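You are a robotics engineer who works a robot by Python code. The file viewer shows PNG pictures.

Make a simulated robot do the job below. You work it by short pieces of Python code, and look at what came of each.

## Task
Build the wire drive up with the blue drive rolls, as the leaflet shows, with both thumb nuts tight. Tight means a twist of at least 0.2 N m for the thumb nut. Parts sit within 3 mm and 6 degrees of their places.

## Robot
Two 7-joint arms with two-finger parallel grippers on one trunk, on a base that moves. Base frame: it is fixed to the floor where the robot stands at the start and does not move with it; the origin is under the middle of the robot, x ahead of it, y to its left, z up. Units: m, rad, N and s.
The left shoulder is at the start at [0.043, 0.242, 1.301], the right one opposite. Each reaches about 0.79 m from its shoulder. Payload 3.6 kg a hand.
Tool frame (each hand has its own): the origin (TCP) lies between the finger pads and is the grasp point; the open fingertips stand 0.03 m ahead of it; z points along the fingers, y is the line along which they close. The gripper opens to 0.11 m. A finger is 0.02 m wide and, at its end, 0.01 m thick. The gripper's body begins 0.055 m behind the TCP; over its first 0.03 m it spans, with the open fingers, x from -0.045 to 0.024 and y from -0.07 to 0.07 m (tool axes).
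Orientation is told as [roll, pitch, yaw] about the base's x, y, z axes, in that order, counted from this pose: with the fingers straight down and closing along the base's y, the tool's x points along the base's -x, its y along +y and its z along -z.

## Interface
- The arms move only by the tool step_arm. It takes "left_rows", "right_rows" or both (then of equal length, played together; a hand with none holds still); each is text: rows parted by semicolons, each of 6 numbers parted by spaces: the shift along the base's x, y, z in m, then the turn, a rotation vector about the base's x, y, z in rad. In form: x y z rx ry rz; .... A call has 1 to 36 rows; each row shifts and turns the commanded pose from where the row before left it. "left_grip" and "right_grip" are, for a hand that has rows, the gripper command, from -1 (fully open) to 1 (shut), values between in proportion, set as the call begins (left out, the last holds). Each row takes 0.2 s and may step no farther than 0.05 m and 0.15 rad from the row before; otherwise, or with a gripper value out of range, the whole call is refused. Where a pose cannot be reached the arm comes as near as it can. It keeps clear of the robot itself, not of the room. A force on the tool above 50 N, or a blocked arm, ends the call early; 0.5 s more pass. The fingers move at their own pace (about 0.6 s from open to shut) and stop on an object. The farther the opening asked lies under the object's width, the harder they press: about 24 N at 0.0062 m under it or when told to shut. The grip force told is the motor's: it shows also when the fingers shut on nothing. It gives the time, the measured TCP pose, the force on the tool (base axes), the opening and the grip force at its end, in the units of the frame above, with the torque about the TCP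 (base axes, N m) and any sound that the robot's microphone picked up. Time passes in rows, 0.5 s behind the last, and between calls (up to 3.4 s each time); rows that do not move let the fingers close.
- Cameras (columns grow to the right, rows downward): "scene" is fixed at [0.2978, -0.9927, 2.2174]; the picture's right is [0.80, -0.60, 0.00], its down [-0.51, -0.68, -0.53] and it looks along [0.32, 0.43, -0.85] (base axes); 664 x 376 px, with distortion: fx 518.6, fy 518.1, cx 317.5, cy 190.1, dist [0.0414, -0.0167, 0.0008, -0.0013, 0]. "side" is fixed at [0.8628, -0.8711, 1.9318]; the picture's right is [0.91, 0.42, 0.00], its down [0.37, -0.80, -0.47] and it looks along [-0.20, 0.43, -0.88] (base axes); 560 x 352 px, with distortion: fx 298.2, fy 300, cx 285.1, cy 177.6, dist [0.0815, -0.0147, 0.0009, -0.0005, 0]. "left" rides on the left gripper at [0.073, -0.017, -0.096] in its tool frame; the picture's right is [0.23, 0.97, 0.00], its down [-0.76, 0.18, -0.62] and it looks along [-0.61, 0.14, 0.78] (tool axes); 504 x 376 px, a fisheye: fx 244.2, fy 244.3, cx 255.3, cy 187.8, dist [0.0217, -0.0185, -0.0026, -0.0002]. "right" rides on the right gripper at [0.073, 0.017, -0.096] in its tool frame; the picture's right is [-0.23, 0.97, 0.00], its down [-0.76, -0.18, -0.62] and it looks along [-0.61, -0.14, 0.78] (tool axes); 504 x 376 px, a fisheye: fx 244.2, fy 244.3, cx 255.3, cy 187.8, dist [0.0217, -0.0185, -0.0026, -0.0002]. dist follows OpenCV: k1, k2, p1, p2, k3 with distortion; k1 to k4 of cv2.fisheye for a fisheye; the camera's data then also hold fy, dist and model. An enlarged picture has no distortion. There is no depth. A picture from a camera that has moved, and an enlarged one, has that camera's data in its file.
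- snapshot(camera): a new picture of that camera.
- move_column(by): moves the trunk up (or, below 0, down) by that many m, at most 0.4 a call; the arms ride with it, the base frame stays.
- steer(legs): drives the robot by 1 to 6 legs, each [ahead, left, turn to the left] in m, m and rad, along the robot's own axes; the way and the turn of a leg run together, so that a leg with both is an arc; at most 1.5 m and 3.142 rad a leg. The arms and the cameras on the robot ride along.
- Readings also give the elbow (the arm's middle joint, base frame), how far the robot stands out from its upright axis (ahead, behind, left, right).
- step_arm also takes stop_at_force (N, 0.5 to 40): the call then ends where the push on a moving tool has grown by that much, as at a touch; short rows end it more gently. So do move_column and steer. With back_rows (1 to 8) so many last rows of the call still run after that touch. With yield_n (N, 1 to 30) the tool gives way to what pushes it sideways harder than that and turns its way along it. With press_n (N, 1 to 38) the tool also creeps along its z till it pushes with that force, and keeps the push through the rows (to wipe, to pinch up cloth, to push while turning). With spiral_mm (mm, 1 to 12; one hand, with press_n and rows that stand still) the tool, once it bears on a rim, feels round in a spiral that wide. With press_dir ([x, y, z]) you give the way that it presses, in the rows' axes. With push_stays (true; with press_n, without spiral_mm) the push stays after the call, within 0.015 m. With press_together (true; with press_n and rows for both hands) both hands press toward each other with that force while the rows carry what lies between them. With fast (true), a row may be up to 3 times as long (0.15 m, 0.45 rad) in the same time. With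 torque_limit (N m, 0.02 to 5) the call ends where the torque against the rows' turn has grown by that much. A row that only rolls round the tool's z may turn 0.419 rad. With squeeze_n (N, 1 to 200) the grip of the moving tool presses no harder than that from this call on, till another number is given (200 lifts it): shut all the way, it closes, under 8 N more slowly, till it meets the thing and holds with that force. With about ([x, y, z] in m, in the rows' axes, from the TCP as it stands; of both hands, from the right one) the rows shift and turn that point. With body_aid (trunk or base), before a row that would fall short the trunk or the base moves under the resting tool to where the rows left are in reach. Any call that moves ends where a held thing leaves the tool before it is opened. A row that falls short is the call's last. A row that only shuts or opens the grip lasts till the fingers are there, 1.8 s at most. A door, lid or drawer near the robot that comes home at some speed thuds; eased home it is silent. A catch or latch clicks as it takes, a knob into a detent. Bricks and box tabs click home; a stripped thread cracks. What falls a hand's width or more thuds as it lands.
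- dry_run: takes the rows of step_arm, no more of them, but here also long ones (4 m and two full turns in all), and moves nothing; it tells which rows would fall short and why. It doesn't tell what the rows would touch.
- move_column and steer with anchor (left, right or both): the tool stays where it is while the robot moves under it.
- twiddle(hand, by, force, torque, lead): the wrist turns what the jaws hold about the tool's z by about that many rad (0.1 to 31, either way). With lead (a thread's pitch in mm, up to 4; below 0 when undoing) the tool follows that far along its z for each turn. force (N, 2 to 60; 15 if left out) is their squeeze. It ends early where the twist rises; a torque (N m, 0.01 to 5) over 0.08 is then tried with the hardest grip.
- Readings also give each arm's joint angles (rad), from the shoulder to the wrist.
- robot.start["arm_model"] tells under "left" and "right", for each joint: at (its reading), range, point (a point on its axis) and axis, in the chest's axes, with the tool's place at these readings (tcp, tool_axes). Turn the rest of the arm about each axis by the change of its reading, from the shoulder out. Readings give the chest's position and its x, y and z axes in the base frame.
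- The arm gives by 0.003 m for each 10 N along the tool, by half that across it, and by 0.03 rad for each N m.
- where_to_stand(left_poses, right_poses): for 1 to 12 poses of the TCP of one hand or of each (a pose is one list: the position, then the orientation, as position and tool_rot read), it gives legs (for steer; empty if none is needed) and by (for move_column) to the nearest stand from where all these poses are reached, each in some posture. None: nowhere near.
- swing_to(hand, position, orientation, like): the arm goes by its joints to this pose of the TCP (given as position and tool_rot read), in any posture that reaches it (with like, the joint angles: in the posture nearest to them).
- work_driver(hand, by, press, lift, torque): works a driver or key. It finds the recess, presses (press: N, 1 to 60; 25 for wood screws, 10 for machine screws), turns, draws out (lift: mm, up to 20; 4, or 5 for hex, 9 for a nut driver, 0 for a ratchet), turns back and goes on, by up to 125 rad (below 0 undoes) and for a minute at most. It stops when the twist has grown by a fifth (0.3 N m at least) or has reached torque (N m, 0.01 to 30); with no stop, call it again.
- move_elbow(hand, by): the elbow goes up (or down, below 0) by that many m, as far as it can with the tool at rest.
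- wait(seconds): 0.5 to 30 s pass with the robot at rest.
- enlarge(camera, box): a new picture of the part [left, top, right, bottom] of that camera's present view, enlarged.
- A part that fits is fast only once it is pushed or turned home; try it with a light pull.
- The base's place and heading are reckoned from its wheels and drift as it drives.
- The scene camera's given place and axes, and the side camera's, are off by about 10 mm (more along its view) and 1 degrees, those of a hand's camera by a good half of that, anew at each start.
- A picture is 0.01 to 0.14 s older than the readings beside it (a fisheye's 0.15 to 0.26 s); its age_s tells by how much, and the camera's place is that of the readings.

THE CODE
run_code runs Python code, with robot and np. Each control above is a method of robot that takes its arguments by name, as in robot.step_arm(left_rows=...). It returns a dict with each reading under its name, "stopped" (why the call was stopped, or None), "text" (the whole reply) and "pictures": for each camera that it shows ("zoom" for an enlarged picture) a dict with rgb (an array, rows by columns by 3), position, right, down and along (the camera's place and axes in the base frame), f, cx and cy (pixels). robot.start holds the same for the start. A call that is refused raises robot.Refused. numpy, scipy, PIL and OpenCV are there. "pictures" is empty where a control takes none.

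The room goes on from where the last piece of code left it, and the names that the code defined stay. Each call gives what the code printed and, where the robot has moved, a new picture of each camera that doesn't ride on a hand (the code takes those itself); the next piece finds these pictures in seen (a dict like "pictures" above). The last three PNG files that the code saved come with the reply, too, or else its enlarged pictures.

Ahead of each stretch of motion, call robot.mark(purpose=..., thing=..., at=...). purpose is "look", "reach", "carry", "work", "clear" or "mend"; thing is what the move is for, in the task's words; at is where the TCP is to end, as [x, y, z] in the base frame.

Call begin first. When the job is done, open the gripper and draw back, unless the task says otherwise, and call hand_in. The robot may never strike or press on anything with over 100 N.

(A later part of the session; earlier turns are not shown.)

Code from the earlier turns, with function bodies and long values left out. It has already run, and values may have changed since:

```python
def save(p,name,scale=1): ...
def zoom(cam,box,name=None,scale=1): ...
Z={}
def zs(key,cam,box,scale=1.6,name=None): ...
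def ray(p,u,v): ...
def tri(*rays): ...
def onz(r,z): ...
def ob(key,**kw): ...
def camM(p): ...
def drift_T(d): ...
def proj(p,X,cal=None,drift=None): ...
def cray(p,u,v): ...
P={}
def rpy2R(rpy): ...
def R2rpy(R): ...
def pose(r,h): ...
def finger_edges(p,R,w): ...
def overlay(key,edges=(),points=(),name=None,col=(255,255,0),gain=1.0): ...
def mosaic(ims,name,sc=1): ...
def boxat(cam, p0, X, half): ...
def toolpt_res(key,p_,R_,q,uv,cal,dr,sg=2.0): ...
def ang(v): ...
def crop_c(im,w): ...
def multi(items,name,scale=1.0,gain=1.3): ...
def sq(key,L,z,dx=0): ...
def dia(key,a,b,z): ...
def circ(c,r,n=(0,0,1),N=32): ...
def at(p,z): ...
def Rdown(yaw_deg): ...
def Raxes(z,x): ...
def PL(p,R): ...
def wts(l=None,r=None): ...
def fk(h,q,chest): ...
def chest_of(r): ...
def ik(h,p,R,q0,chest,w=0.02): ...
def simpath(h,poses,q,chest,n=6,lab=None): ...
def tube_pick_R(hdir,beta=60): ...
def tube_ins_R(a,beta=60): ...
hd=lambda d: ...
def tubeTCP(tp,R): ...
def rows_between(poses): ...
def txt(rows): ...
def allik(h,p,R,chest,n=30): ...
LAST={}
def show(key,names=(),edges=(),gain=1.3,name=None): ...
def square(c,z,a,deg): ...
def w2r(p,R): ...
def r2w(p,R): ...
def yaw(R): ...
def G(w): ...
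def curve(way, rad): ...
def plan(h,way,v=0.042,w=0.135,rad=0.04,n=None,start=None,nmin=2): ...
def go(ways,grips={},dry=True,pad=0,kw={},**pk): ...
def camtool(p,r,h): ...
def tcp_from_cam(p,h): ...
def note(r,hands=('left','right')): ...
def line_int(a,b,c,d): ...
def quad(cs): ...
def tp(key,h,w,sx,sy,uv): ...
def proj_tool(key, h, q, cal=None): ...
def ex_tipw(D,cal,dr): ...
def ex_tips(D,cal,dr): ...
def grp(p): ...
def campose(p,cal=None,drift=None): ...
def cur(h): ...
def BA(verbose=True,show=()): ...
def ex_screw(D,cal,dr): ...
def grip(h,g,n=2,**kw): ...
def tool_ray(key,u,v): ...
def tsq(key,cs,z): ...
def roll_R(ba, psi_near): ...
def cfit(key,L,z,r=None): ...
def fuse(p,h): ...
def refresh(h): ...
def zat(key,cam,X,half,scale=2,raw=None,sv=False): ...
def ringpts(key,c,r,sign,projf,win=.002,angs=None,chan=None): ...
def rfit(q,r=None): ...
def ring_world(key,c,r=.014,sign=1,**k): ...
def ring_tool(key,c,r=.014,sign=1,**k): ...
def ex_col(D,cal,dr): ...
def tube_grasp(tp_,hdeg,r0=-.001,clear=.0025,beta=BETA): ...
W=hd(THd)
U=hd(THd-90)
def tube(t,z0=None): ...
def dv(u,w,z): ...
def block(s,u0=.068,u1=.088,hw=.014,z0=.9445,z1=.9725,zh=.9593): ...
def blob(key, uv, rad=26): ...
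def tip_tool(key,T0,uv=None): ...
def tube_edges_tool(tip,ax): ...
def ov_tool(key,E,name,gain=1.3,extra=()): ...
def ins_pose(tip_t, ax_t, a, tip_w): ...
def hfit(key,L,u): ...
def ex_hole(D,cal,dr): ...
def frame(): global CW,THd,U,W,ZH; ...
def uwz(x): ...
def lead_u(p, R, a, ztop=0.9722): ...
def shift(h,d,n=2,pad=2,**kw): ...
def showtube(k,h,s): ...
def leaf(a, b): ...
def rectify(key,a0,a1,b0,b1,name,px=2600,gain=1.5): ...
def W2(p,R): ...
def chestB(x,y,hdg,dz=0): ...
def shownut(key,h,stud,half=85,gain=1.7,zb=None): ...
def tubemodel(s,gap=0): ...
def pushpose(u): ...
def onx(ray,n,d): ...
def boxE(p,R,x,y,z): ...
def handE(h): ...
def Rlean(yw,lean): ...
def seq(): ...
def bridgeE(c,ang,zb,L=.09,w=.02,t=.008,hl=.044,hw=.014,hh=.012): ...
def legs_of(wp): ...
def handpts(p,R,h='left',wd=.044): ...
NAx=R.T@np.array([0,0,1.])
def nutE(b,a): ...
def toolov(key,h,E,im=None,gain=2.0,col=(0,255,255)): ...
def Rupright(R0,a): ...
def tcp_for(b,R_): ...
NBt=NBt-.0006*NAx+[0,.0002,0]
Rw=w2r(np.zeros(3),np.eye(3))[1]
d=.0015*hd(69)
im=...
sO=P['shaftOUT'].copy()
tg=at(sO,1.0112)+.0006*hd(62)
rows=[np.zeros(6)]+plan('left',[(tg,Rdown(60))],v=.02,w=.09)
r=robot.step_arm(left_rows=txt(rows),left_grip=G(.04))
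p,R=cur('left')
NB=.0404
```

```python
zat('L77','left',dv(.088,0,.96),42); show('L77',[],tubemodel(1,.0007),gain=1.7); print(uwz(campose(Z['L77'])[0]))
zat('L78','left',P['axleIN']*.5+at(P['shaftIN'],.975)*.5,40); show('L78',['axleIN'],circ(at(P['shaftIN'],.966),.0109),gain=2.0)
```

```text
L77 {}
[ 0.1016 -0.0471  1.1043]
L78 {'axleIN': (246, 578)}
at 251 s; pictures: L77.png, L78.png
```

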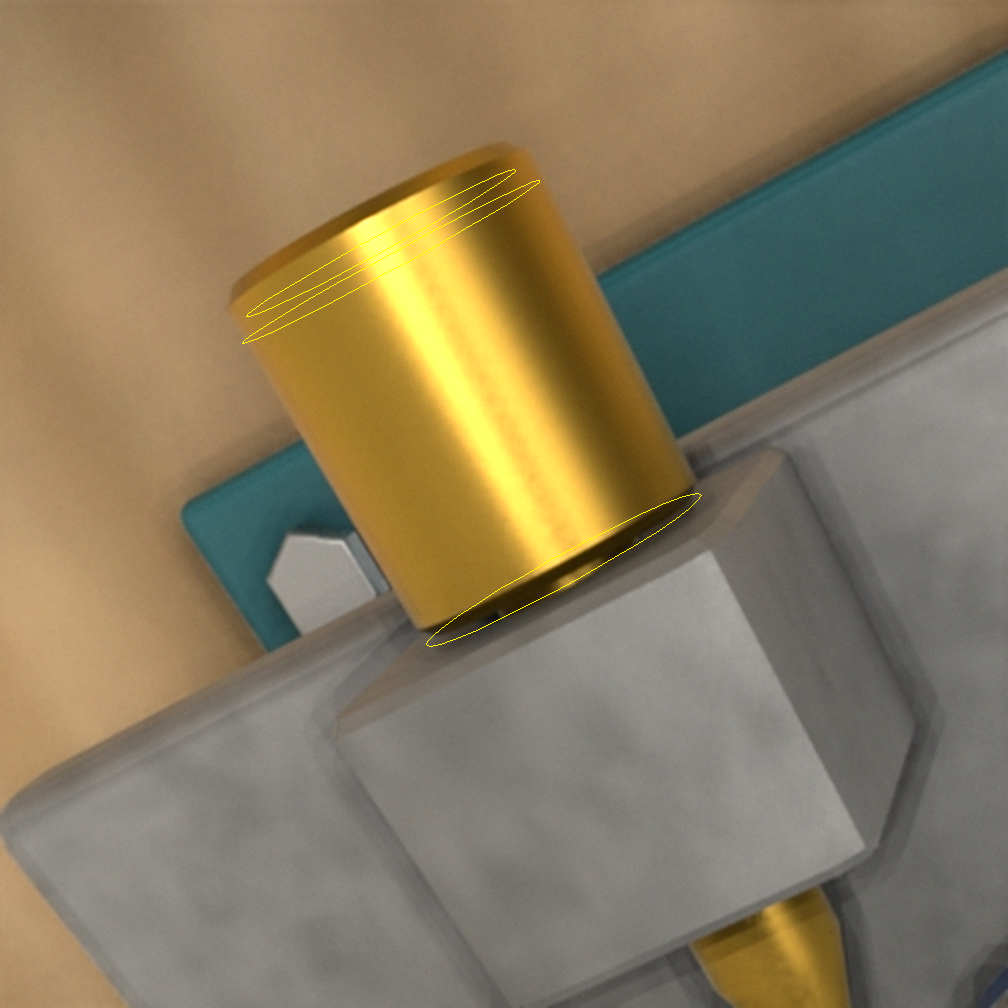

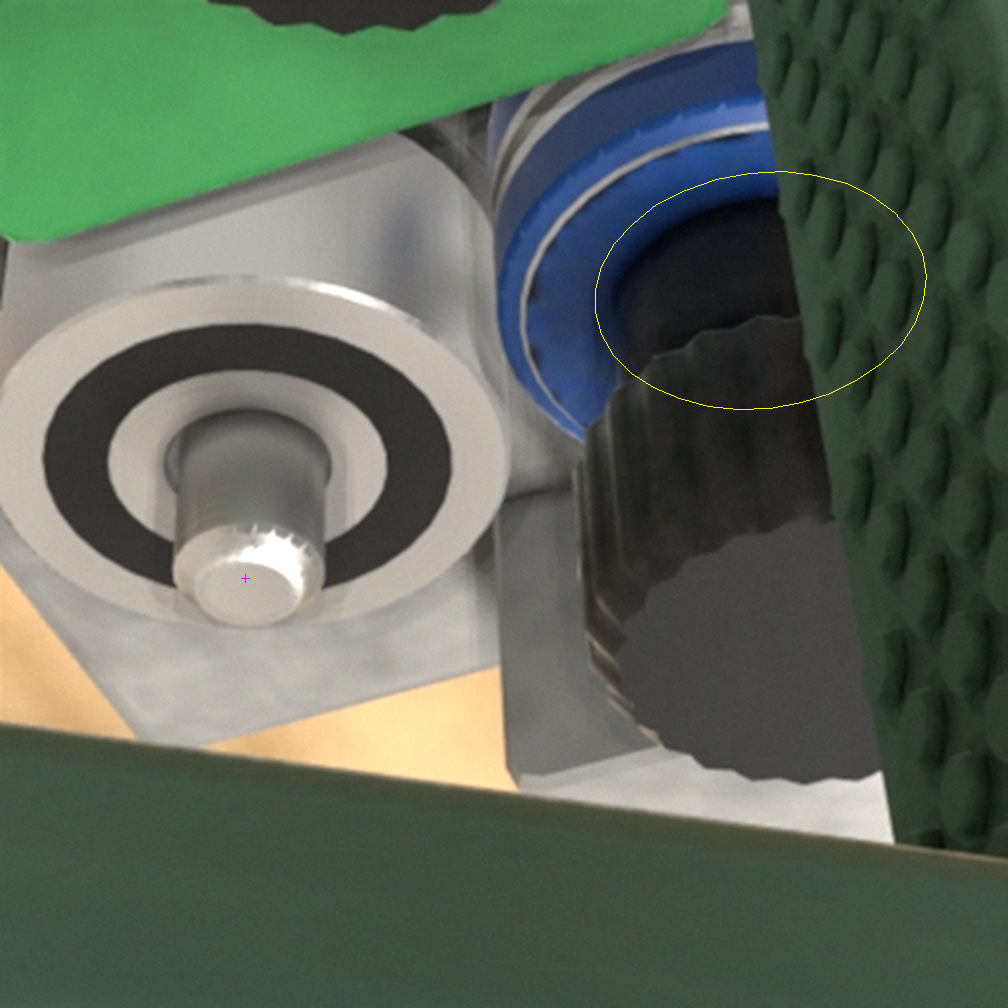

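```python
ob('L78',axleIN=(248,590)); BA(0); p,R=cur('left'); print('TCP - stud',(p-sO)*1000)
c=onz(tool_ray('L76',511,639),p[2]-(.9705+.0276)); print('nut top in tool',c)
d=R@np.array([c[0],c[1],0]); d[2]=1.0112-p[2]; print(d)
robot.mark(purpose='work',thing='thumb nut',at=w2r(at(sO,0.966+NB),np.eye(3))[0].tolist())
if np.linalg.norm(d)<.003:
    if np.linalg.norm(d)>.0006: r=robot.step_arm(left_rows=txt([np.r_[Rw@d,0,0,0]]),left_grip=G(.034)); note(r,hands=['left'])
    r=robot.twiddle(hand='left',by=28,force=15,torque=0.35,lead=1.25); print(r['text']); note(r,hands=['left']); p,R=cur('left'); print(uwz(p),yaw(R))
    shownut('L79','left',sO,half=80)
    zat('S79','side',at(sO,.985),14); show('S79',[],circ(at(sO,.966),.0105)+circ(at(sO,.9936),.012),gain=1.5)
```

```text
TCP - stud [-0.5335 -1.3009 34.8863]
nut top in tool [-0.0009  0.0001  0.0143]
[ 0.0004  0.0009 -0.0012]
t 251.7 stopped: None
  left [0.7021, -0.3555, 1.0107] [0.0, 0.0, 1.057] [-0.5, -0.7, -0.4] [0.0, -0.04, -0.01] 0.0341 0.1 [1.145, 1.752, -1.555, 1.318, 2.166, -1.351, 0.637]
  + left joints allow a turn about the tool's z of [3.665, -2.443]
time: 323.1
left_position: [0.7031, -0.3555, 1.0069]
left_tool_rot: [0.003, 0.017, 0.657]
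left_contact_force: [-1.1, -0.3, -0.2]
left_mean force: [0.06, 0.06, 0.08]
left_wrist_torque: [-0.03, 0.05, 0.01]
left_grip_width: 0.0403
left_finger_force: 0.0
left_joint angles: [0.34, 1.787, -0.988, 1.302, 2.342, -1.169, 0.113]
left_elbow: [0.5674, -0.5575, 1.3493]
right_position: [1.0804, -1.3715, 1.1409]
right_tool_rot: [-0.002, -0.002, -1.422]
right_contact_force: [-0.3, 0.5, -0.9]
right_mean force: [-0.03, -0.05, 0.19]
right_wrist_torque: [-0.02, -0.02, 0.01]
right_grip_width: 0.0408
right_finger_force: 0.1
right_joint angles: [2.363, 1.655, -2.147, 2.381, -2.232, 2.126, -1.384]
right_elbow: [0.9181, -1.6073, 1.2851]
trunk travel left (down, up): [-0.415, 0.348]
robot x, y, heading: [0.6942, -1.0982, 0.321]
stands out: [0.34, 0.296, 0.763, 0.622]
chest position: [0.7173, -1.0915, 1.3013]
chest axes: [[0.9475, 0.3133, -0.0644], [-0.3139, 0.9494, -0.0001], [0.0611, 0.0203, 0.9979]]
fingers rolled: 19.076
strokes: 9
stopped: the twist at the wrist rose to the torque asked for
t 323.1 stopped: the twist at the wrist rose to the torque asked for
  left [0.7031, -0.3555, 1.0069] [0.003, 0.017, 0.657] [-1.1, -0.3, -0.2] [-0.03, 0.05, 0.01] 0.0403 0.0 [0.34, 1.787, -0.988, 1.302, 2.342, -1.169, 0.113]
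  + left_mean force [0.06, 0.06, 0.08]
  + right_mean force [-0.03, -0.05, 0.19]
  + fingers rolled 19.076
  + strokes 9
[ 0.0341 -0.0175  1.0072] 36.98086723618121
{'axleIN': array([ 678., 1004.]), 'axleOUT': array([276., 732.]), 'shaftIN': array([905., 858.]), 'shaftOUT': array([505., 523.])}
S79 {}
at 323 s; pictures: scene, side, L79.png, S79.png
```

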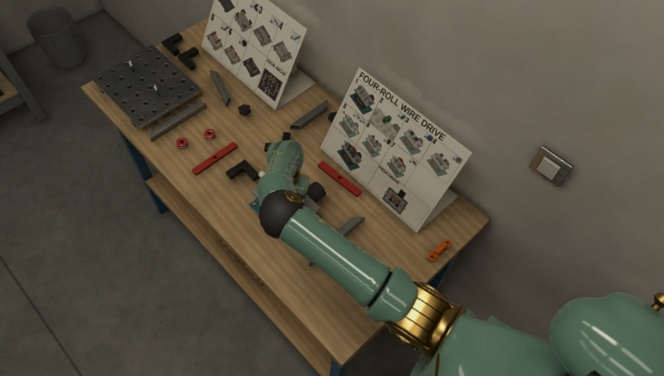

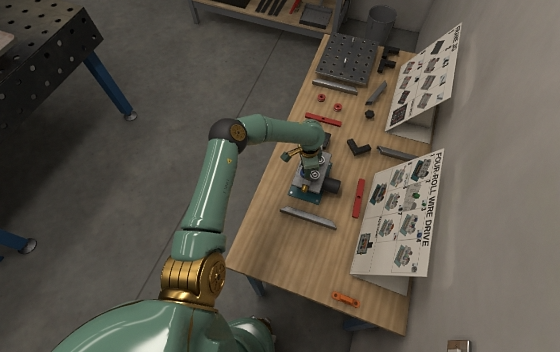

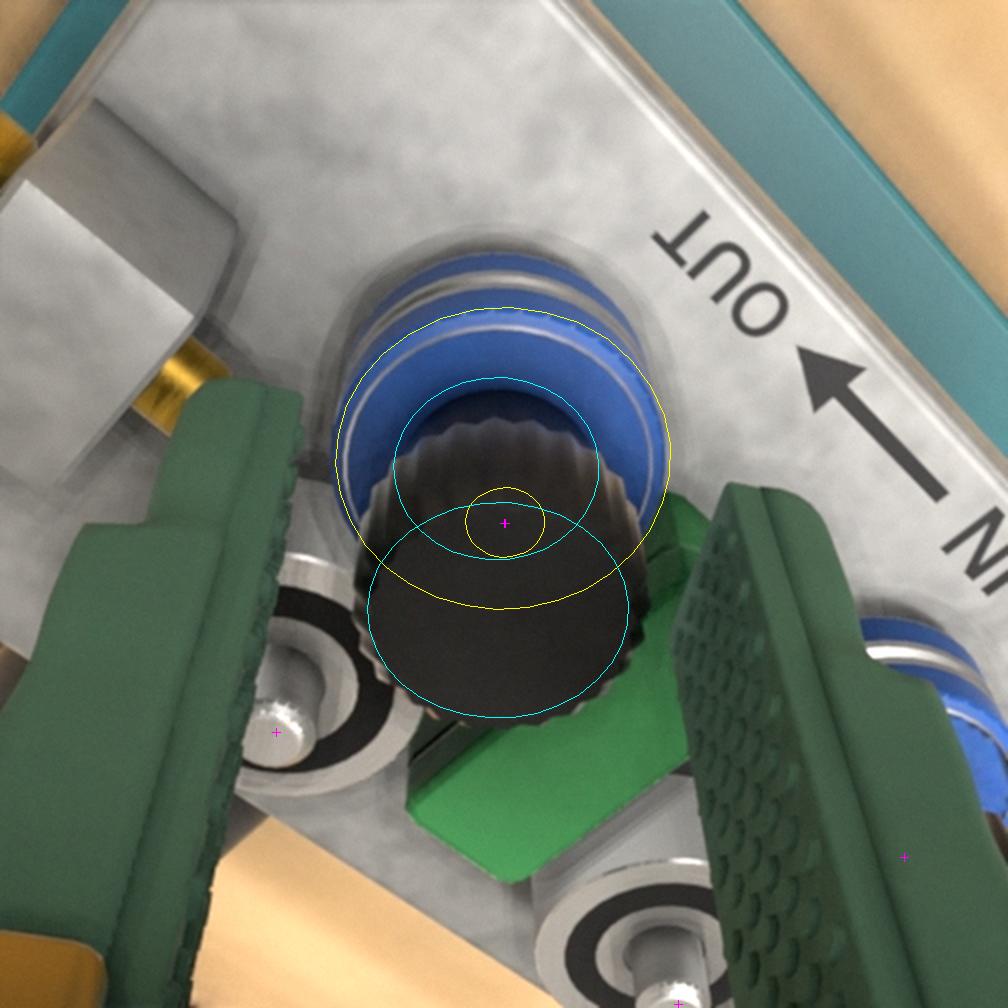

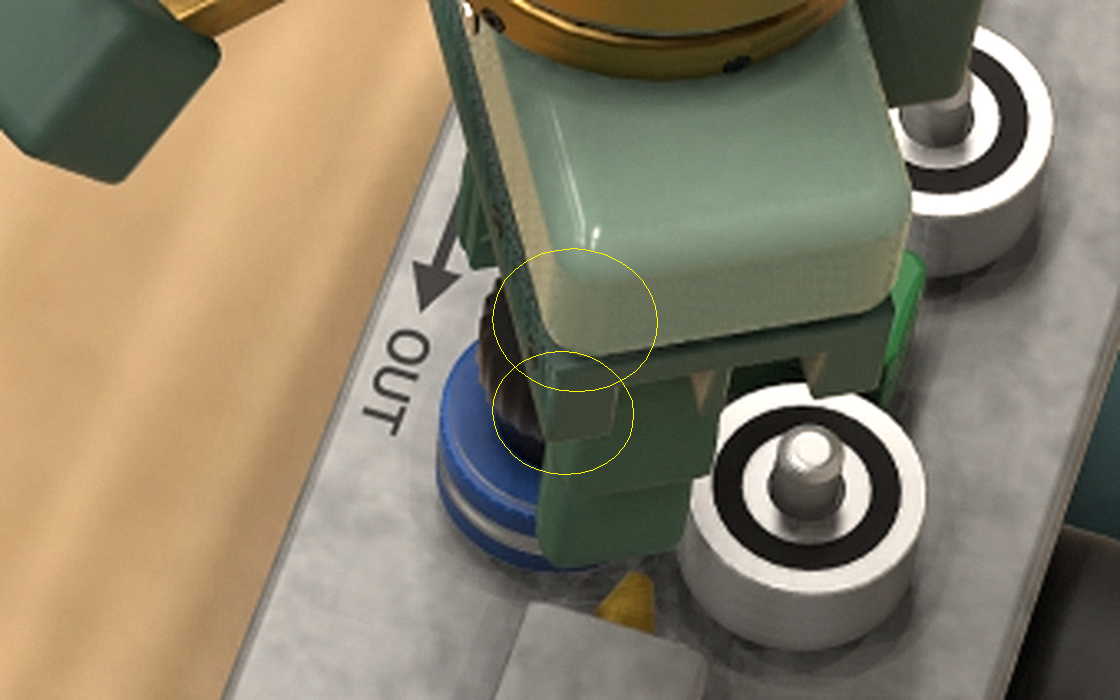

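```python
ob('L79',axleOUT=(274,742)); BA(0); frame()
OR=(P['orA']+P['orB'])/2; ANG=np.degrees(np.arctan2(*(P['orB']-P['orA'])[[1,0]])); AX=(P['axleIN']+P['axleOUT'])/2; print(OR,ANG,np.linalg.norm(P['orB']-P['orA']),np.linalg.norm(P['axleIN']-P['axleOUT']))
p,R=cur('left'); Rb=Rdown(ANG)
way=[(at(p,1.075),Rdown(37)),(np.array([.90,-.63,1.05]),Rdown(14)),(at(OR,.985),Rb),(at(OR,.945),Rb)]
simpath('left',[w2r(*a) for a in way+[(at(OR,.9),Rb),(at(OR,.97),Rb),(np.array([.88,-.6,1.06]),Rdown(40)),(at(AX,1.06),Rdown(96.3)),(at(AX,1.006),Rdown(96.3))]],np.array(LAST['left_joint angles']),chest_of(LAST))
pts_,mix=curve([cur('left')]+way+[(at(OR,.9),Rb)],.06)
Hs=np.concatenate([handpts(*a,wd=.04) for a in pts_])
near=Hs[(Hs@W>P['lfFR']@W+(Hs[:,2]-.87)*.6-.025)&(Hs[:,2]<1.15)]
print('clear of stand edge',((near-P['lfFR'])@U).min())
go({'left':way},dry='only',v=.04,rad=.06)
```

```text
[ 0.9966 -0.6778  0.868 ] 5.719500196271368 0.06829222759979792 0.06781856709324952
0 [ 0.38  1.93 -0.95  1.37  2.44 -1.27  0.13] err 0.0000 0.000 elbow [ 0.56 -0.57  1.39]
1 [-0.55  2.09  0.15  2.16  1.96 -1.07  0.98] err 0.0000 0.000 elbow [ 0.68 -0.56  1.41]
2 [-1.06  2.43  0.48  1.87  1.97 -0.87  0.9 ] err 0.0000 0.000 elbow [ 0.82 -0.6   1.38]
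3 [-1.14  2.52  0.41  1.8   1.94 -0.71  0.87] err 0.0000 0.000 elbow [ 0.85 -0.61  1.37]
4 [-1.14  2.56  0.28  1.83  1.83 -0.49  0.87] err 0.0285 0.058 elbow [ 0.85 -0.62  1.37]
5 [-1.05  2.54  0.36  1.84  2.01 -0.71  0.84] err 0.0196 0.043 elbow [ 0.84 -0.62  1.39]
6 [-0.41  2.32 -0.17  2.14  2.12 -0.76  1.1 ] err 0.0000 0.000 elbow [ 0.7  -0.6   1.47]
7 [-0.32  1.9  -0.45  1.07  2.69 -1.25  1.  ] err 0.0000 0.000 elbow [ 0.62 -0.55  1.37]
8 [-0.6   1.81 -0.2   1.01  2.62 -1.17  0.97] err 0.0000 0.000 elbow [ 0.63 -0.55  1.34]
clear of stand edge 0.02771455473824438
DRY 16 every row is in reach
at 323 s; pictures: scene, side
```

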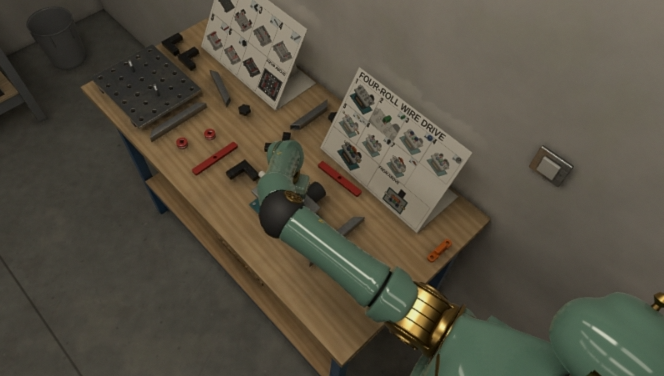

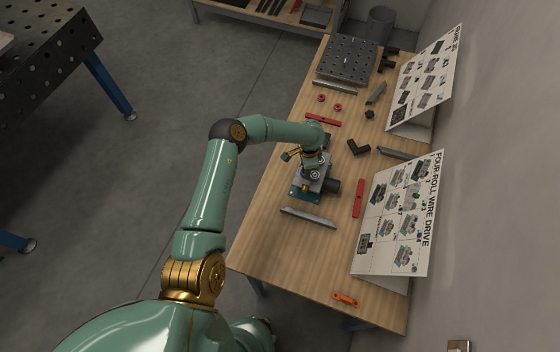

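```python
chain=way+[(at(OR,.8995),Rb),(at(OR,.97),Rb),(np.array([.88,-.6,1.06]),Rdown(40)),(at(AX,1.06),Rdown(96.3)),(at(AX,1.006),Rdown(96.3))]
rows=rows_between([w2r(*a) for a in [cur('left')]+chain])
x=robot.dry_run(left_rows=txt(rows)); print(x['text']); print({k:v for k,v in x.items() if k not in('text','pictures')})
ch=chest_of(LAST)
q0=np.array([1.145,1.752,-1.555,1.318,2.166,-1.351,0.3])
simpath('left',[w2r(*a) for a in chain],q0,ch)
print()
q0=np.array([.8,1.75,-1.3,1.3,2.25,-1.3,0.2])
simpath('left',[w2r(*a) for a in chain],q0,ch)
```

```text
every row is in reach
{'stopped': None, 'every row is in reach': ''}
0 [ 1.18  1.82 -1.39  1.37  2.21 -1.6   0.35] err 0.0000 0.000 elbow [ 0.52 -0.58  1.33]
1 [ 1.2   1.42 -1.31  2.16  1.97 -1.76  1.22] err 0.0000 0.000 elbow [ 0.63 -0.54  1.27]
2 [ 1.15  1.02 -1.36  1.87  1.81 -1.75  1.17] err 0.0000 0.000 elbow [ 0.74 -0.56  1.22]
3 [ 1.07  0.99 -1.37  1.8   1.7  -1.65  1.11] err 0.0000 0.000 elbow [ 0.74 -0.57  1.2 ]
4 [ 0.99  0.94 -1.38  1.71  1.6  -1.54  1.04] err 0.0000 0.000 elbow [ 0.75 -0.58  1.18]
5 [ 1.12  1.01 -1.36  1.84  1.77 -1.71  1.14] err 0.0000 0.000 elbow [ 0.74 -0.57  1.21]
6 [ 1.21  1.52 -1.3   2.14  2.   -1.74  1.55] err 0.0000 0.000 elbow [ 0.6  -0.55  1.29]
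7 [ 1.2   1.62 -1.36  1.07  2.2  -1.66  1.31] err 0.0000 0.000 elbow [ 0.58 -0.55  1.3 ]
8 [ 1.11  1.56 -1.46  1.01  2.21 -1.45  1.2 ] err 0.0000 0.000 elbow [ 0.59 -0.55  1.29]

0 [ 0.83  1.85 -1.17  1.37  2.28 -1.47  0.27] err 0.0000 0.000 elbow [ 0.53 -0.57  1.35]
1 [ 0.9   1.39 -0.98  2.16  1.98 -1.84  1.25] err 0.0000 0.000 elbow [ 0.63 -0.55  1.26]
2 [ 0.93  0.97 -1.07  1.87  1.8  -1.92  1.21] err 0.0000 0.000 elbow [ 0.73 -0.57  1.18]
3 [ 0.85  0.94 -1.07  1.8   1.69 -1.83  1.13] err 0.0000 0.000 elbow [ 0.73 -0.58  1.16]
4 [ 0.77  0.89 -1.07  1.71  1.56 -1.72  1.04] err 0.0000 0.000 elbow [ 0.73 -0.59  1.14]
5 [ 0.9   0.96 -1.07  1.84  1.76 -1.89  1.18] err 0.0000 0.000 elbow [ 0.73 -0.58  1.18]
6 [ 0.91  1.51 -0.99  2.14  2.   -1.77  1.56] err 0.0000 0.000 elbow [ 0.6  -0.55  1.28]
7 [ 0.9   1.63 -1.09  1.07  2.22 -1.63  1.3 ] err 0.0000 0.000 elbow [ 0.58 -0.55  1.3 ]
8 [ 0.83  1.56 -1.17  1.01  2.21 -1.46  1.2 ] err 0.0000 0.000 elbow [ 0.59 -0.55  1.29]
at 323 s; pictures: scene, side
```

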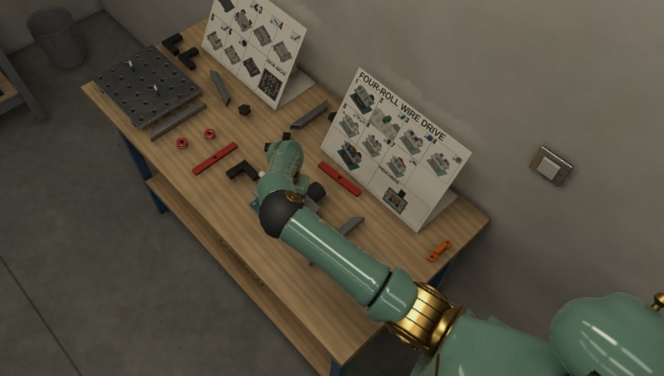

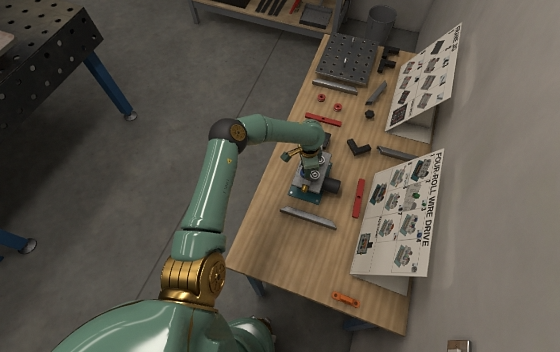

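```python
qa=np.array(LAST['left_joint angles']); p,R=cur('left')
qa,_,_=ik('left',*w2r(at(p,1.075),Rdown(37)),qa,ch)
for zt_ in (.985,.96):
    qb,e1,e2=ik('left',*w2r(at(OR,zt_),Rb),np.array([1.15,1.02,-1.36,1.87,1.81,-1.75,1.17]),ch); print(np.round(qa,2),np.round(qb,2),e1,e2)
    for s in np.linspace(0,1,9):
        a,Rq,pp=fk('left',qa+(qb-qa)*s,ch); a,Rq=r2w(a,Rq); H=handpts(a,Rq,wd=.04)
        near=H[(H@W>P['lfFR']@W+(H[:,2]-.87)*.6-.05)&(H[:,2]<1.17)]
        print(round(s,2),np.round(a,3),'tilt',round(np.degrees(np.arccos(-Rq[2,2])),1),'minz',H[:,2].min().round(3),'stand',(((near-P['lfFR'])@U).min().round(3) if len(near) else None),'elbow',np.round(pp[3],2))
```

```text
[ 0.38  1.93 -0.95  1.37  2.44 -1.27  0.13] [ 1.15  1.02 -1.36  1.87  1.81 -1.74  1.17] 1.4430355908931672e-07 1.1337716118441269e-06
0.0 [ 0.7   -0.349  1.075] tilt 0.6 minz 1.045 stand None elbow [ 0.56 -0.57  1.39]
0.12 [ 0.723 -0.389  1.029] tilt 6.0 minz 0.996 stand None elbow [ 0.56 -0.56  1.35]
0.25 [ 0.755 -0.43   0.993] tilt 10.5 minz 0.958 stand None elbow [ 0.57 -0.56  1.32]
0.38 [ 0.792 -0.472  0.967] tilt 13.4 minz 0.932 stand None elbow [ 0.58 -0.55  1.29]
0.5 [ 0.833 -0.515  0.953] tilt 14.4 minz 0.917 stand None elbow [ 0.61 -0.55  1.26]
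0.62 [ 0.875 -0.556  0.948] tilt 13.6 minz 0.912 stand None elbow [ 0.64 -0.55  1.24]
0.75 [ 0.917 -0.597  0.952] tilt 10.8 minz 0.918 stand None elbow [ 0.67 -0.55  1.23]
0.88 [ 0.958 -0.638  0.965] tilt 6.3 minz 0.932 stand None elbow [ 0.7  -0.56  1.22]
1.0 [ 0.997 -0.678  0.985] tilt 0.6 minz 0.955 stand 0.046 elbow [ 0.74 -0.56  1.22]
[ 0.38  1.93 -0.95  1.37  2.44 -1.27  0.13] [ 1.1   1.   -1.36  1.83  1.74 -1.69  1.13] 2.5156267725459524e-06 1.5878311173895834e-05
0.0 [ 0.7   -0.349  1.075] tilt 0.6 minz 1.045 stand None elbow [ 0.56 -0.57  1.39]
0.12 [ 0.722 -0.387  1.026] tilt 5.7 minz 0.994 stand None elbow [ 0.56 -0.56  1.35]
0.25 [ 0.752 -0.427  0.988] tilt 10.0 minz 0.954 stand None elbow [ 0.57 -0.56  1.32]
0.38 [ 0.788 -0.468  0.959] tilt 12.7 minz 0.924 stand None elbow [ 0.58 -0.55  1.29]
0.5 [ 0.828 -0.51   0.941] tilt 13.8 minz 0.906 stand None elbow [ 0.61 -0.55  1.26]
0.62 [ 0.871 -0.552  0.932] tilt 13.0 minz 0.897 stand None elbow [ 0.64 -0.55  1.24]
0.75 [ 0.914 -0.594  0.933] tilt 10.3 minz 0.899 stand None elbow [ 0.67 -0.55  1.22]
0.88 [ 0.956 -0.636  0.943] tilt 6.0 minz 0.91 stand 0.008 elbow [ 0.71 -0.56  1.21]
1.0 [ 0.997 -0.678  0.96 ] tilt 0.6 minz 0.93 stand 0.046 elbow [ 0.74 -0.57  1.21]
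at 323 s; pictures: none, as the robot has not moved
```

```python
robot.mark(purpose='reach',thing='orange bridge',at=w2r(at(OR,.8995),np.eye(3))[0].tolist())
r=robot.move_elbow(hand='left',by=-0.04); note(r,hands=['left']); print(LAST['left_elbow'])
p,R=cur('left'); print(uwz(p))
way=[(at(p,1.075),Rdown(37)),(np.array([.90,-.63,1.05]),Rdown(14)),(at(OR,.985),Rb),(at(OR,.94),Rb)]
qe=simpath('left',[w2r(*a) for a in way+[(at(OR,.9),Rb)]],np.array(LAST['left_joint angles']),chest_of(LAST))
if qe[1]<1.5:
    r=go({'left':way},v=.04,rad=.06)
    zat('L80','left',OR,95); show('L80',['orA','orB'],bridgeE(OR,ANG,.8597,w=.022,hl=.04,hw=.013,hh=.016),gain=1.3)
    zat('C80','scene',dv(0,-.01,.975),24); show('C80',[],sum([circ(at(P[n],.966),.0105)+circ(at(P[n],.9936),.012) for n in('shaftIN','shaftOUT')],[]),gain=1.8)
```

```text
t 324.6 stopped: None
  left [0.7032, -0.3556, 1.0066] [0.003, 0.017, 0.657] [-0.3, -0.1, 0.2] [0.03, -0.03, 0.0] 0.0403 0.0 [1.094, 1.74, -1.52, 1.306, 2.18, -1.358, 0.237]
[0.5433, -0.5665, 1.3145]
[ 0.0343 -0.0176  1.0069]
0 [ 1.13  1.82 -1.35  1.37  2.22 -1.58  0.34] err 0.0000 0.000 elbow [ 0.52 -0.57  1.33]
1 [ 1.15  1.41 -1.26  2.16  1.97 -1.78  1.23] err 0.0000 0.000 elbow [ 0.63 -0.54  1.27]
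2 [ 1.12  1.01 -1.31  1.87  1.81 -1.77  1.18] err 0.0000 0.000 elbow [ 0.74 -0.56  1.21]
3 [ 1.03  0.98 -1.32  1.8   1.69 -1.67  1.11] err 0.0000 0.000 elbow [ 0.74 -0.57  1.19]
4 [ 0.96  0.93 -1.33  1.71  1.59 -1.57  1.04] err 0.0000 0.000 elbow [ 0.74 -0.58  1.17]
t 328.4 stopped: None
  left [1.0024, -0.6809, 0.9389] [0.001, 0.001, 0.111] [-0.2, -0.4, 0.3] [0.01, -0.03, -0.01] 0.0403 0.1 [1.051, 0.979, -1.36, 1.794, 1.684, -1.639, 1.105]
  + left joints allow a turn about the tool's z of [4.014, -1.92]
   left rows 17 err mm [-0.3  0.5 -0.6] deg [0.01 0.04 0.15]
L80 {'orA': (564, 360), 'orB': (469, 746)}
C80 {}
at 328 s; pictures: scene, side, L80.png, C80.png
```

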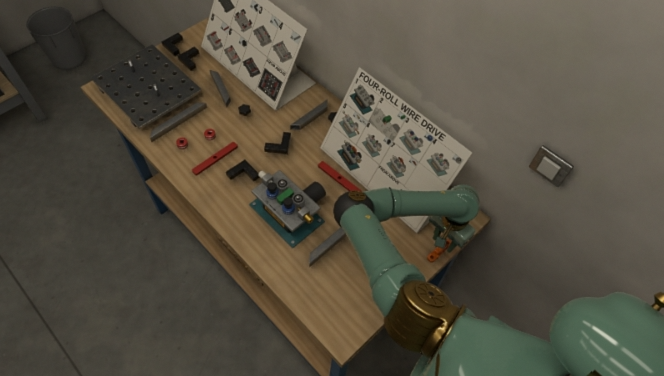

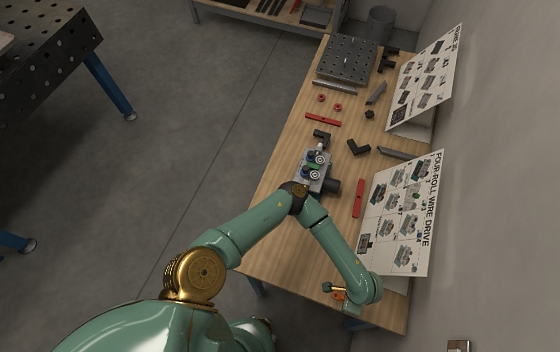

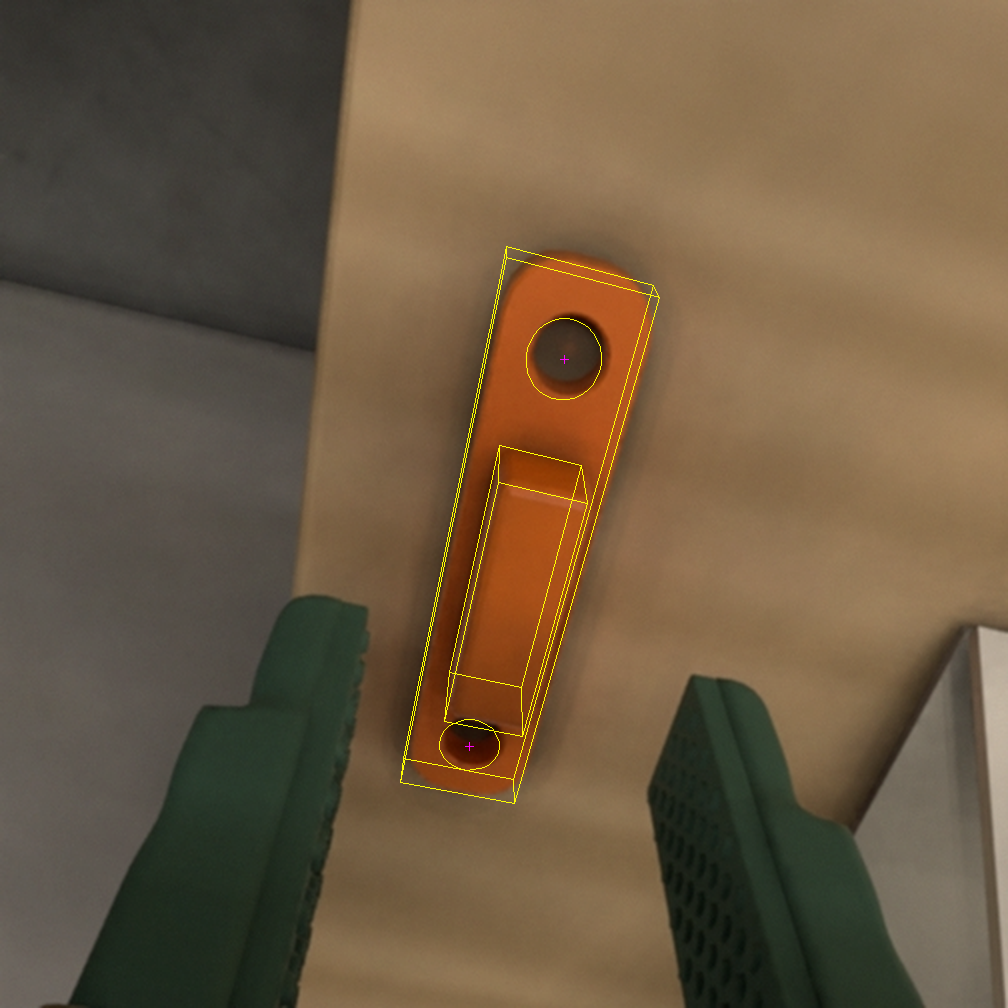

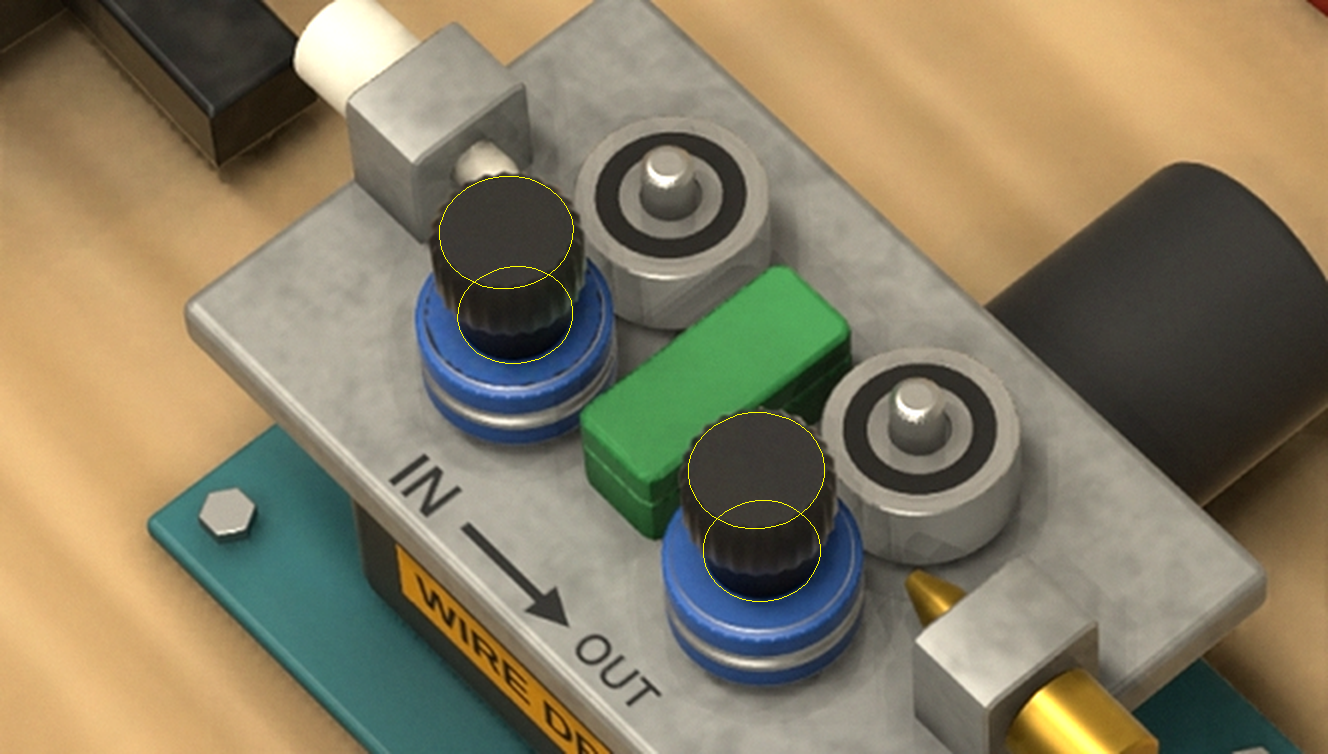

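```python
ob('L80',orA=(571,355),orB=(475,743)); BA(2,show=['orA','orB'])
OR=(P['orA']+P['orB'])/2; ANG=np.degrees(np.arctan2(*(P['orB']-P['orA'])[[1,0]])); Rb=Rdown(ANG); print(OR,ANG)
r=go({'left':[(at(OR,.9005),Rb)]},{'left':G(.03)},v=.018)
zat('L81','left',OR,115); show('L81',['orA','orB'],bridgeE(OR,ANG,.86,w=.022,hl=.04,hw=.013,hh=.016),gain=1.4)
p,R=cur('left'); print(R.T@(P['orA']-p),R.T@(P['orB']-p))
```

```text
cost 133.8 775 drift [array([-0.0036,  0.002 , -0.003 ]), array([-0.002 ,  0.0068, -0.0105])]
orA [ 0.9625 -0.6811  0.8681] [0.8 0.9 0.7]
orB [ 1.0304 -0.6743  0.8678] [0.9 0.9 0.7]
[ 0.9965 -0.6777  0.8679] 5.737239346098877
t 329.6 stopped: None
  left [1.0, -0.6813, 0.8997] [0.001, 0.001, 0.111] [0.1, -0.3, -0.5] [0.0, 0.01, 0.03] 0.0295 0.0 [0.977, 0.937, -1.368, 1.716, 1.592, -1.546, 1.045]
  + left joints allow a turn about the tool's z of [4.014, -1.92]
   left rows 4 err mm [-1.8  0.  -0.4] deg [-0.06  0.04  0.19]
L81 {'orA': (566, 347), 'orB': (471, 700)}
[ 0.0323 -0.0001  0.032 ] [-0.036  -0.0003  0.0323]
at 330 s; pictures: scene, side, L81.png
```

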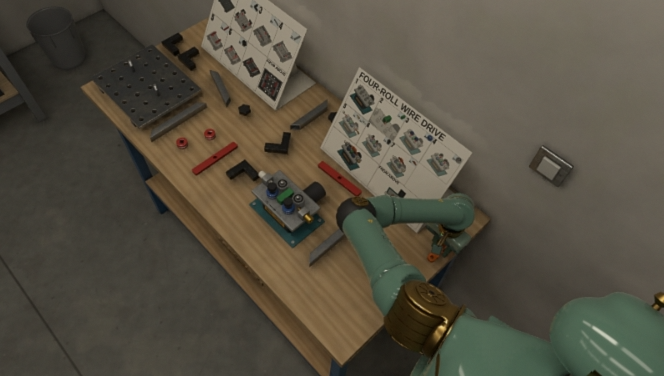

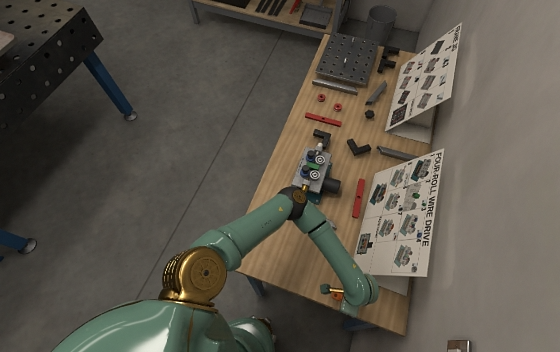

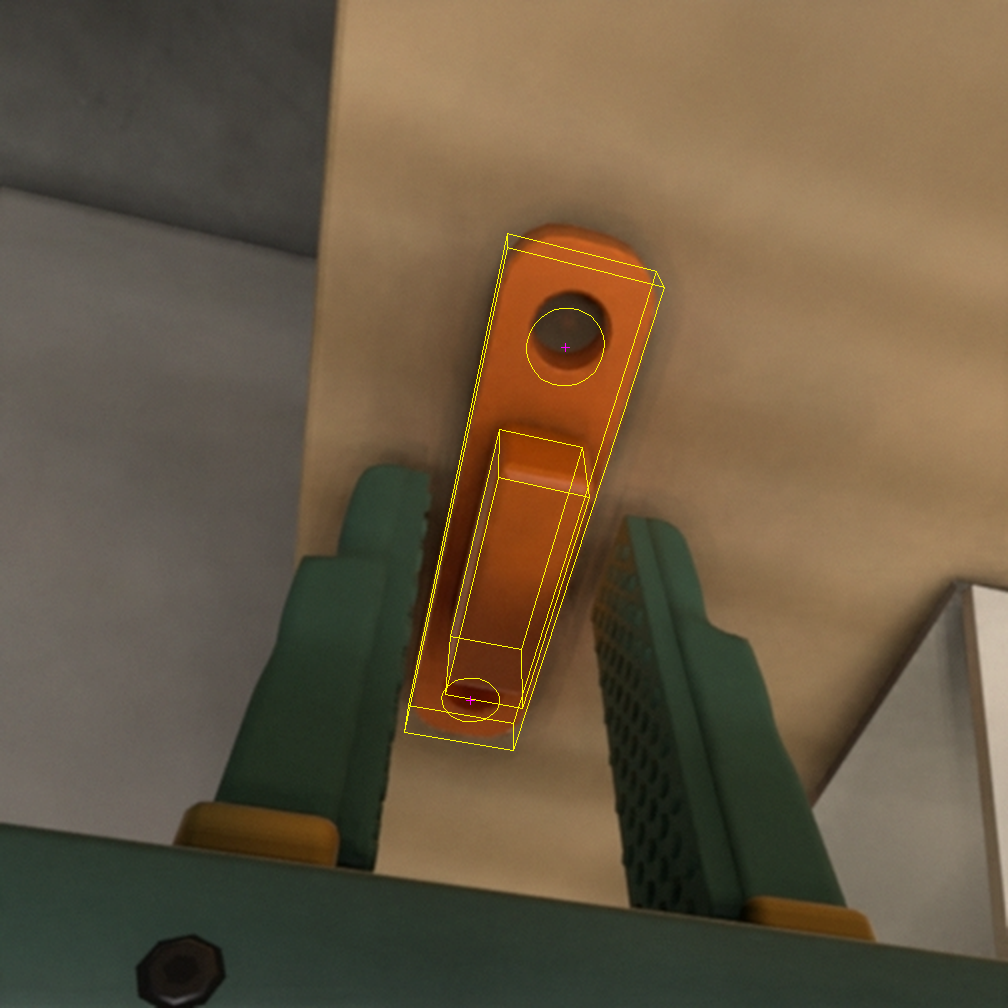

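```python
ob('L81',orA=(571,330),orB=(473,690)); BA(0)
p,R=cur('left'); HA=R.T@(P['orA']-p); HB=R.T@(P['orB']-p); print(p,HA,HB)
grip('left',1,n=2)
def bridgeT(A,B):
    c=(A+B)/2; x=(A-B)/np.linalg.norm(A-B); z=np.array([0,0,-1.]); z=z-x*(z@x); z/=np.linalg.norm(z); M=np.c_[x,np.cross(z,x),z]
    return boxE(c,M,(-.045,.045),(-.011,.011),(-.008,0))+boxE(c,M,(-.02,.02),(-.0065,.0065),(0,.016))+circ(A,.0056,z)+circ(B,.0056,z)+circ(A-.008*z,.0056,z)
zat('L82','left',P['orA'],50); toolov('L82','left',bridgeT(HA,HB),gain=1.6)
zat('L83','left',P['orB'],40); toolov('L83','left',bridgeT(HA,HB),gain=2.0)
```

```text
[ 0.9966 -0.6776  0.9006] [0.0345 0.0001 0.0325] [-0.0338 -0.0002  0.0328]
t 330.4 stopped: None
  left [1.0014, -0.6819, 0.8995] [0.001, 0.001, 0.111] [0.7, -0.2, -0.5] [-0.02, 0.03, 0.02] 0.013 23.9 [0.979, 0.937, -1.368, 1.716, 1.593, -1.548, 1.045]
  + left_mean force [0.05, -0.12, 0.14]
  + right_mean force [0.24, -0.14, 0.04]
  + left joints allow a turn about the tool's z of [4.014, -1.92]
at 330 s; pictures: scene, side, L82.png, L83.png
```

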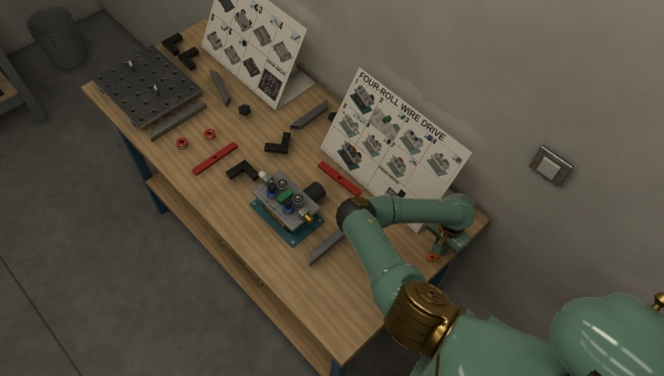

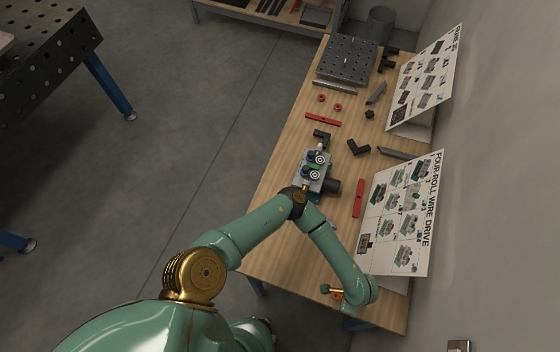

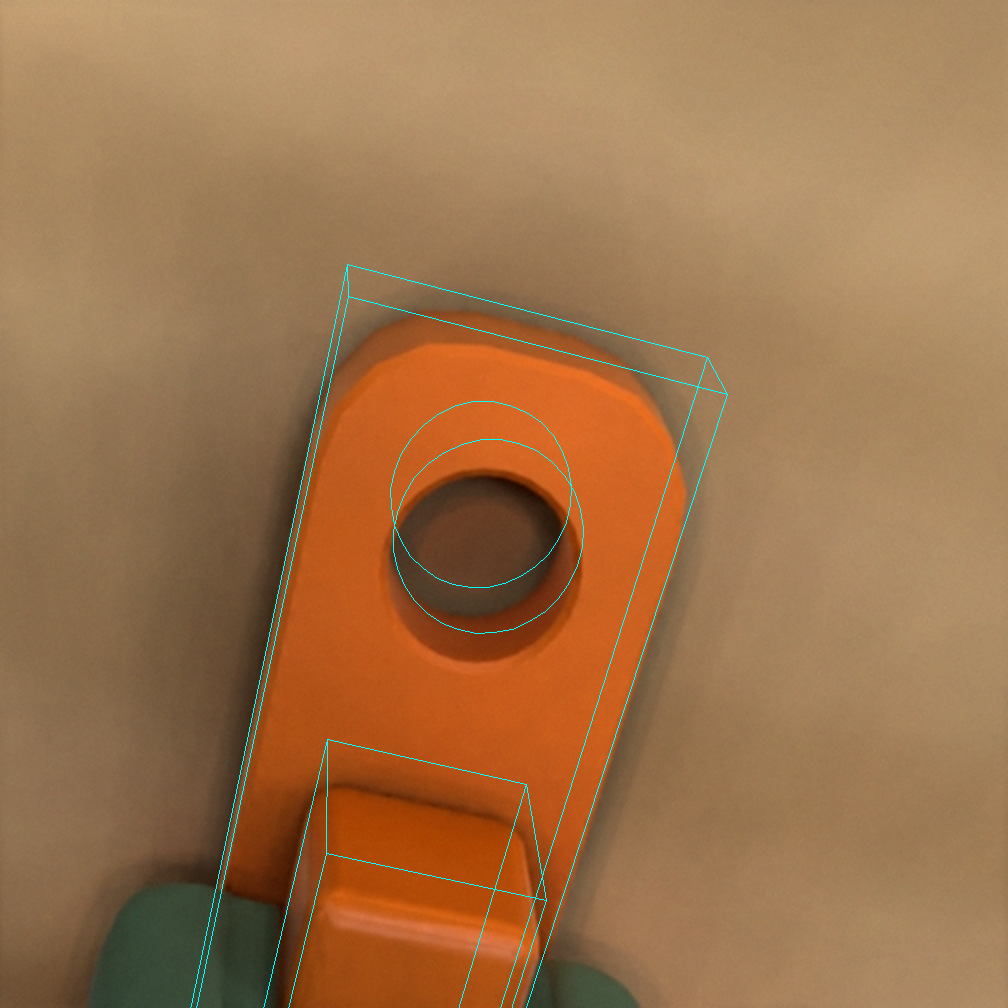

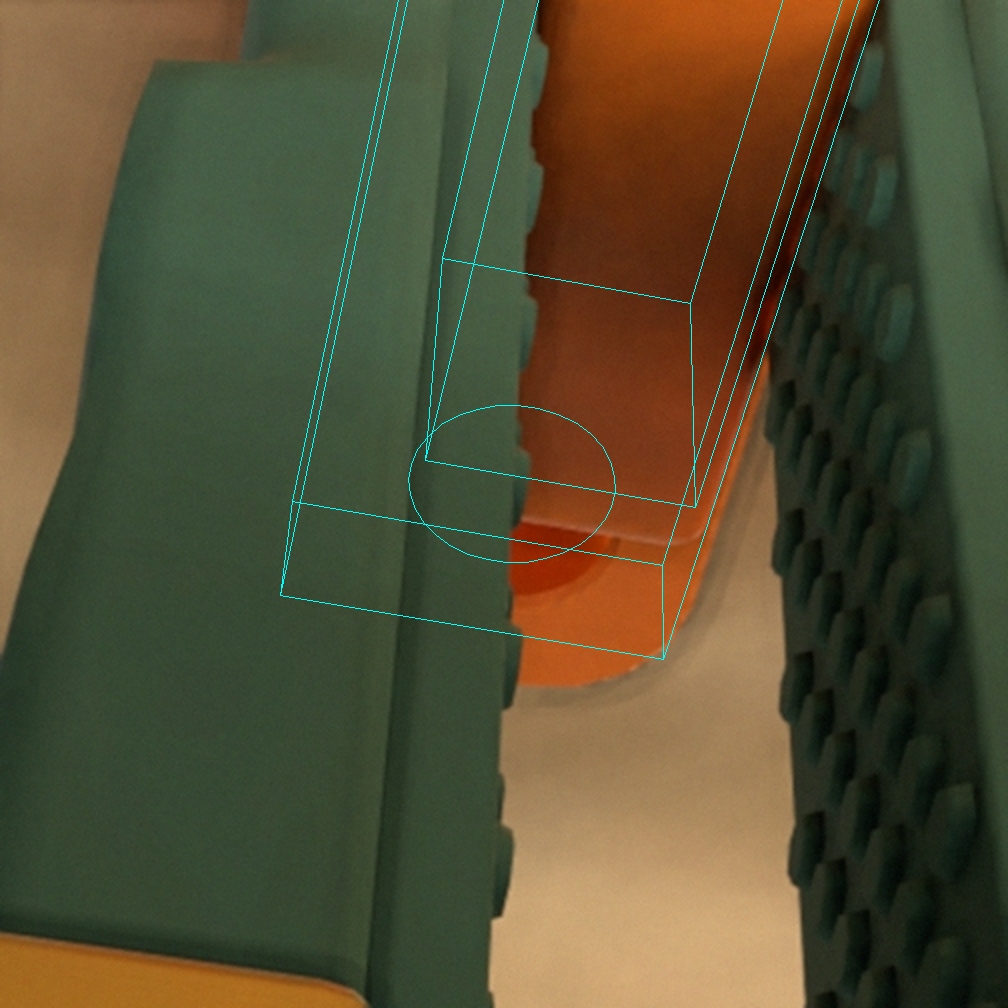

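```python
refresh('left')
zat('L84','left',P['orA'],30); zat('L85','left',P['orB'],25)
cA,rA=ring_tool('L84',np.array([.0328,0,.0316]),r=.0057,sign=1,win=.0009,angs=np.linspace(0,2*np.pi,48,endpoint=False))
HA=cA; HB=np.array([cA[0]-.068,0,.0316])
toolov('L84','left',circ(HA,rA)+circ(HA+[0,0,.008],.0055),gain=1.6); toolov('L85','left',circ(HB,rA)+bridgeT(HA,HB)[:12],gain=2.0)
```

```text
L84 in tool [0.0331 0.0002 0.0316] r 5.7 e 0.073
at 330 s; pictures: L84.png, L85.png
```

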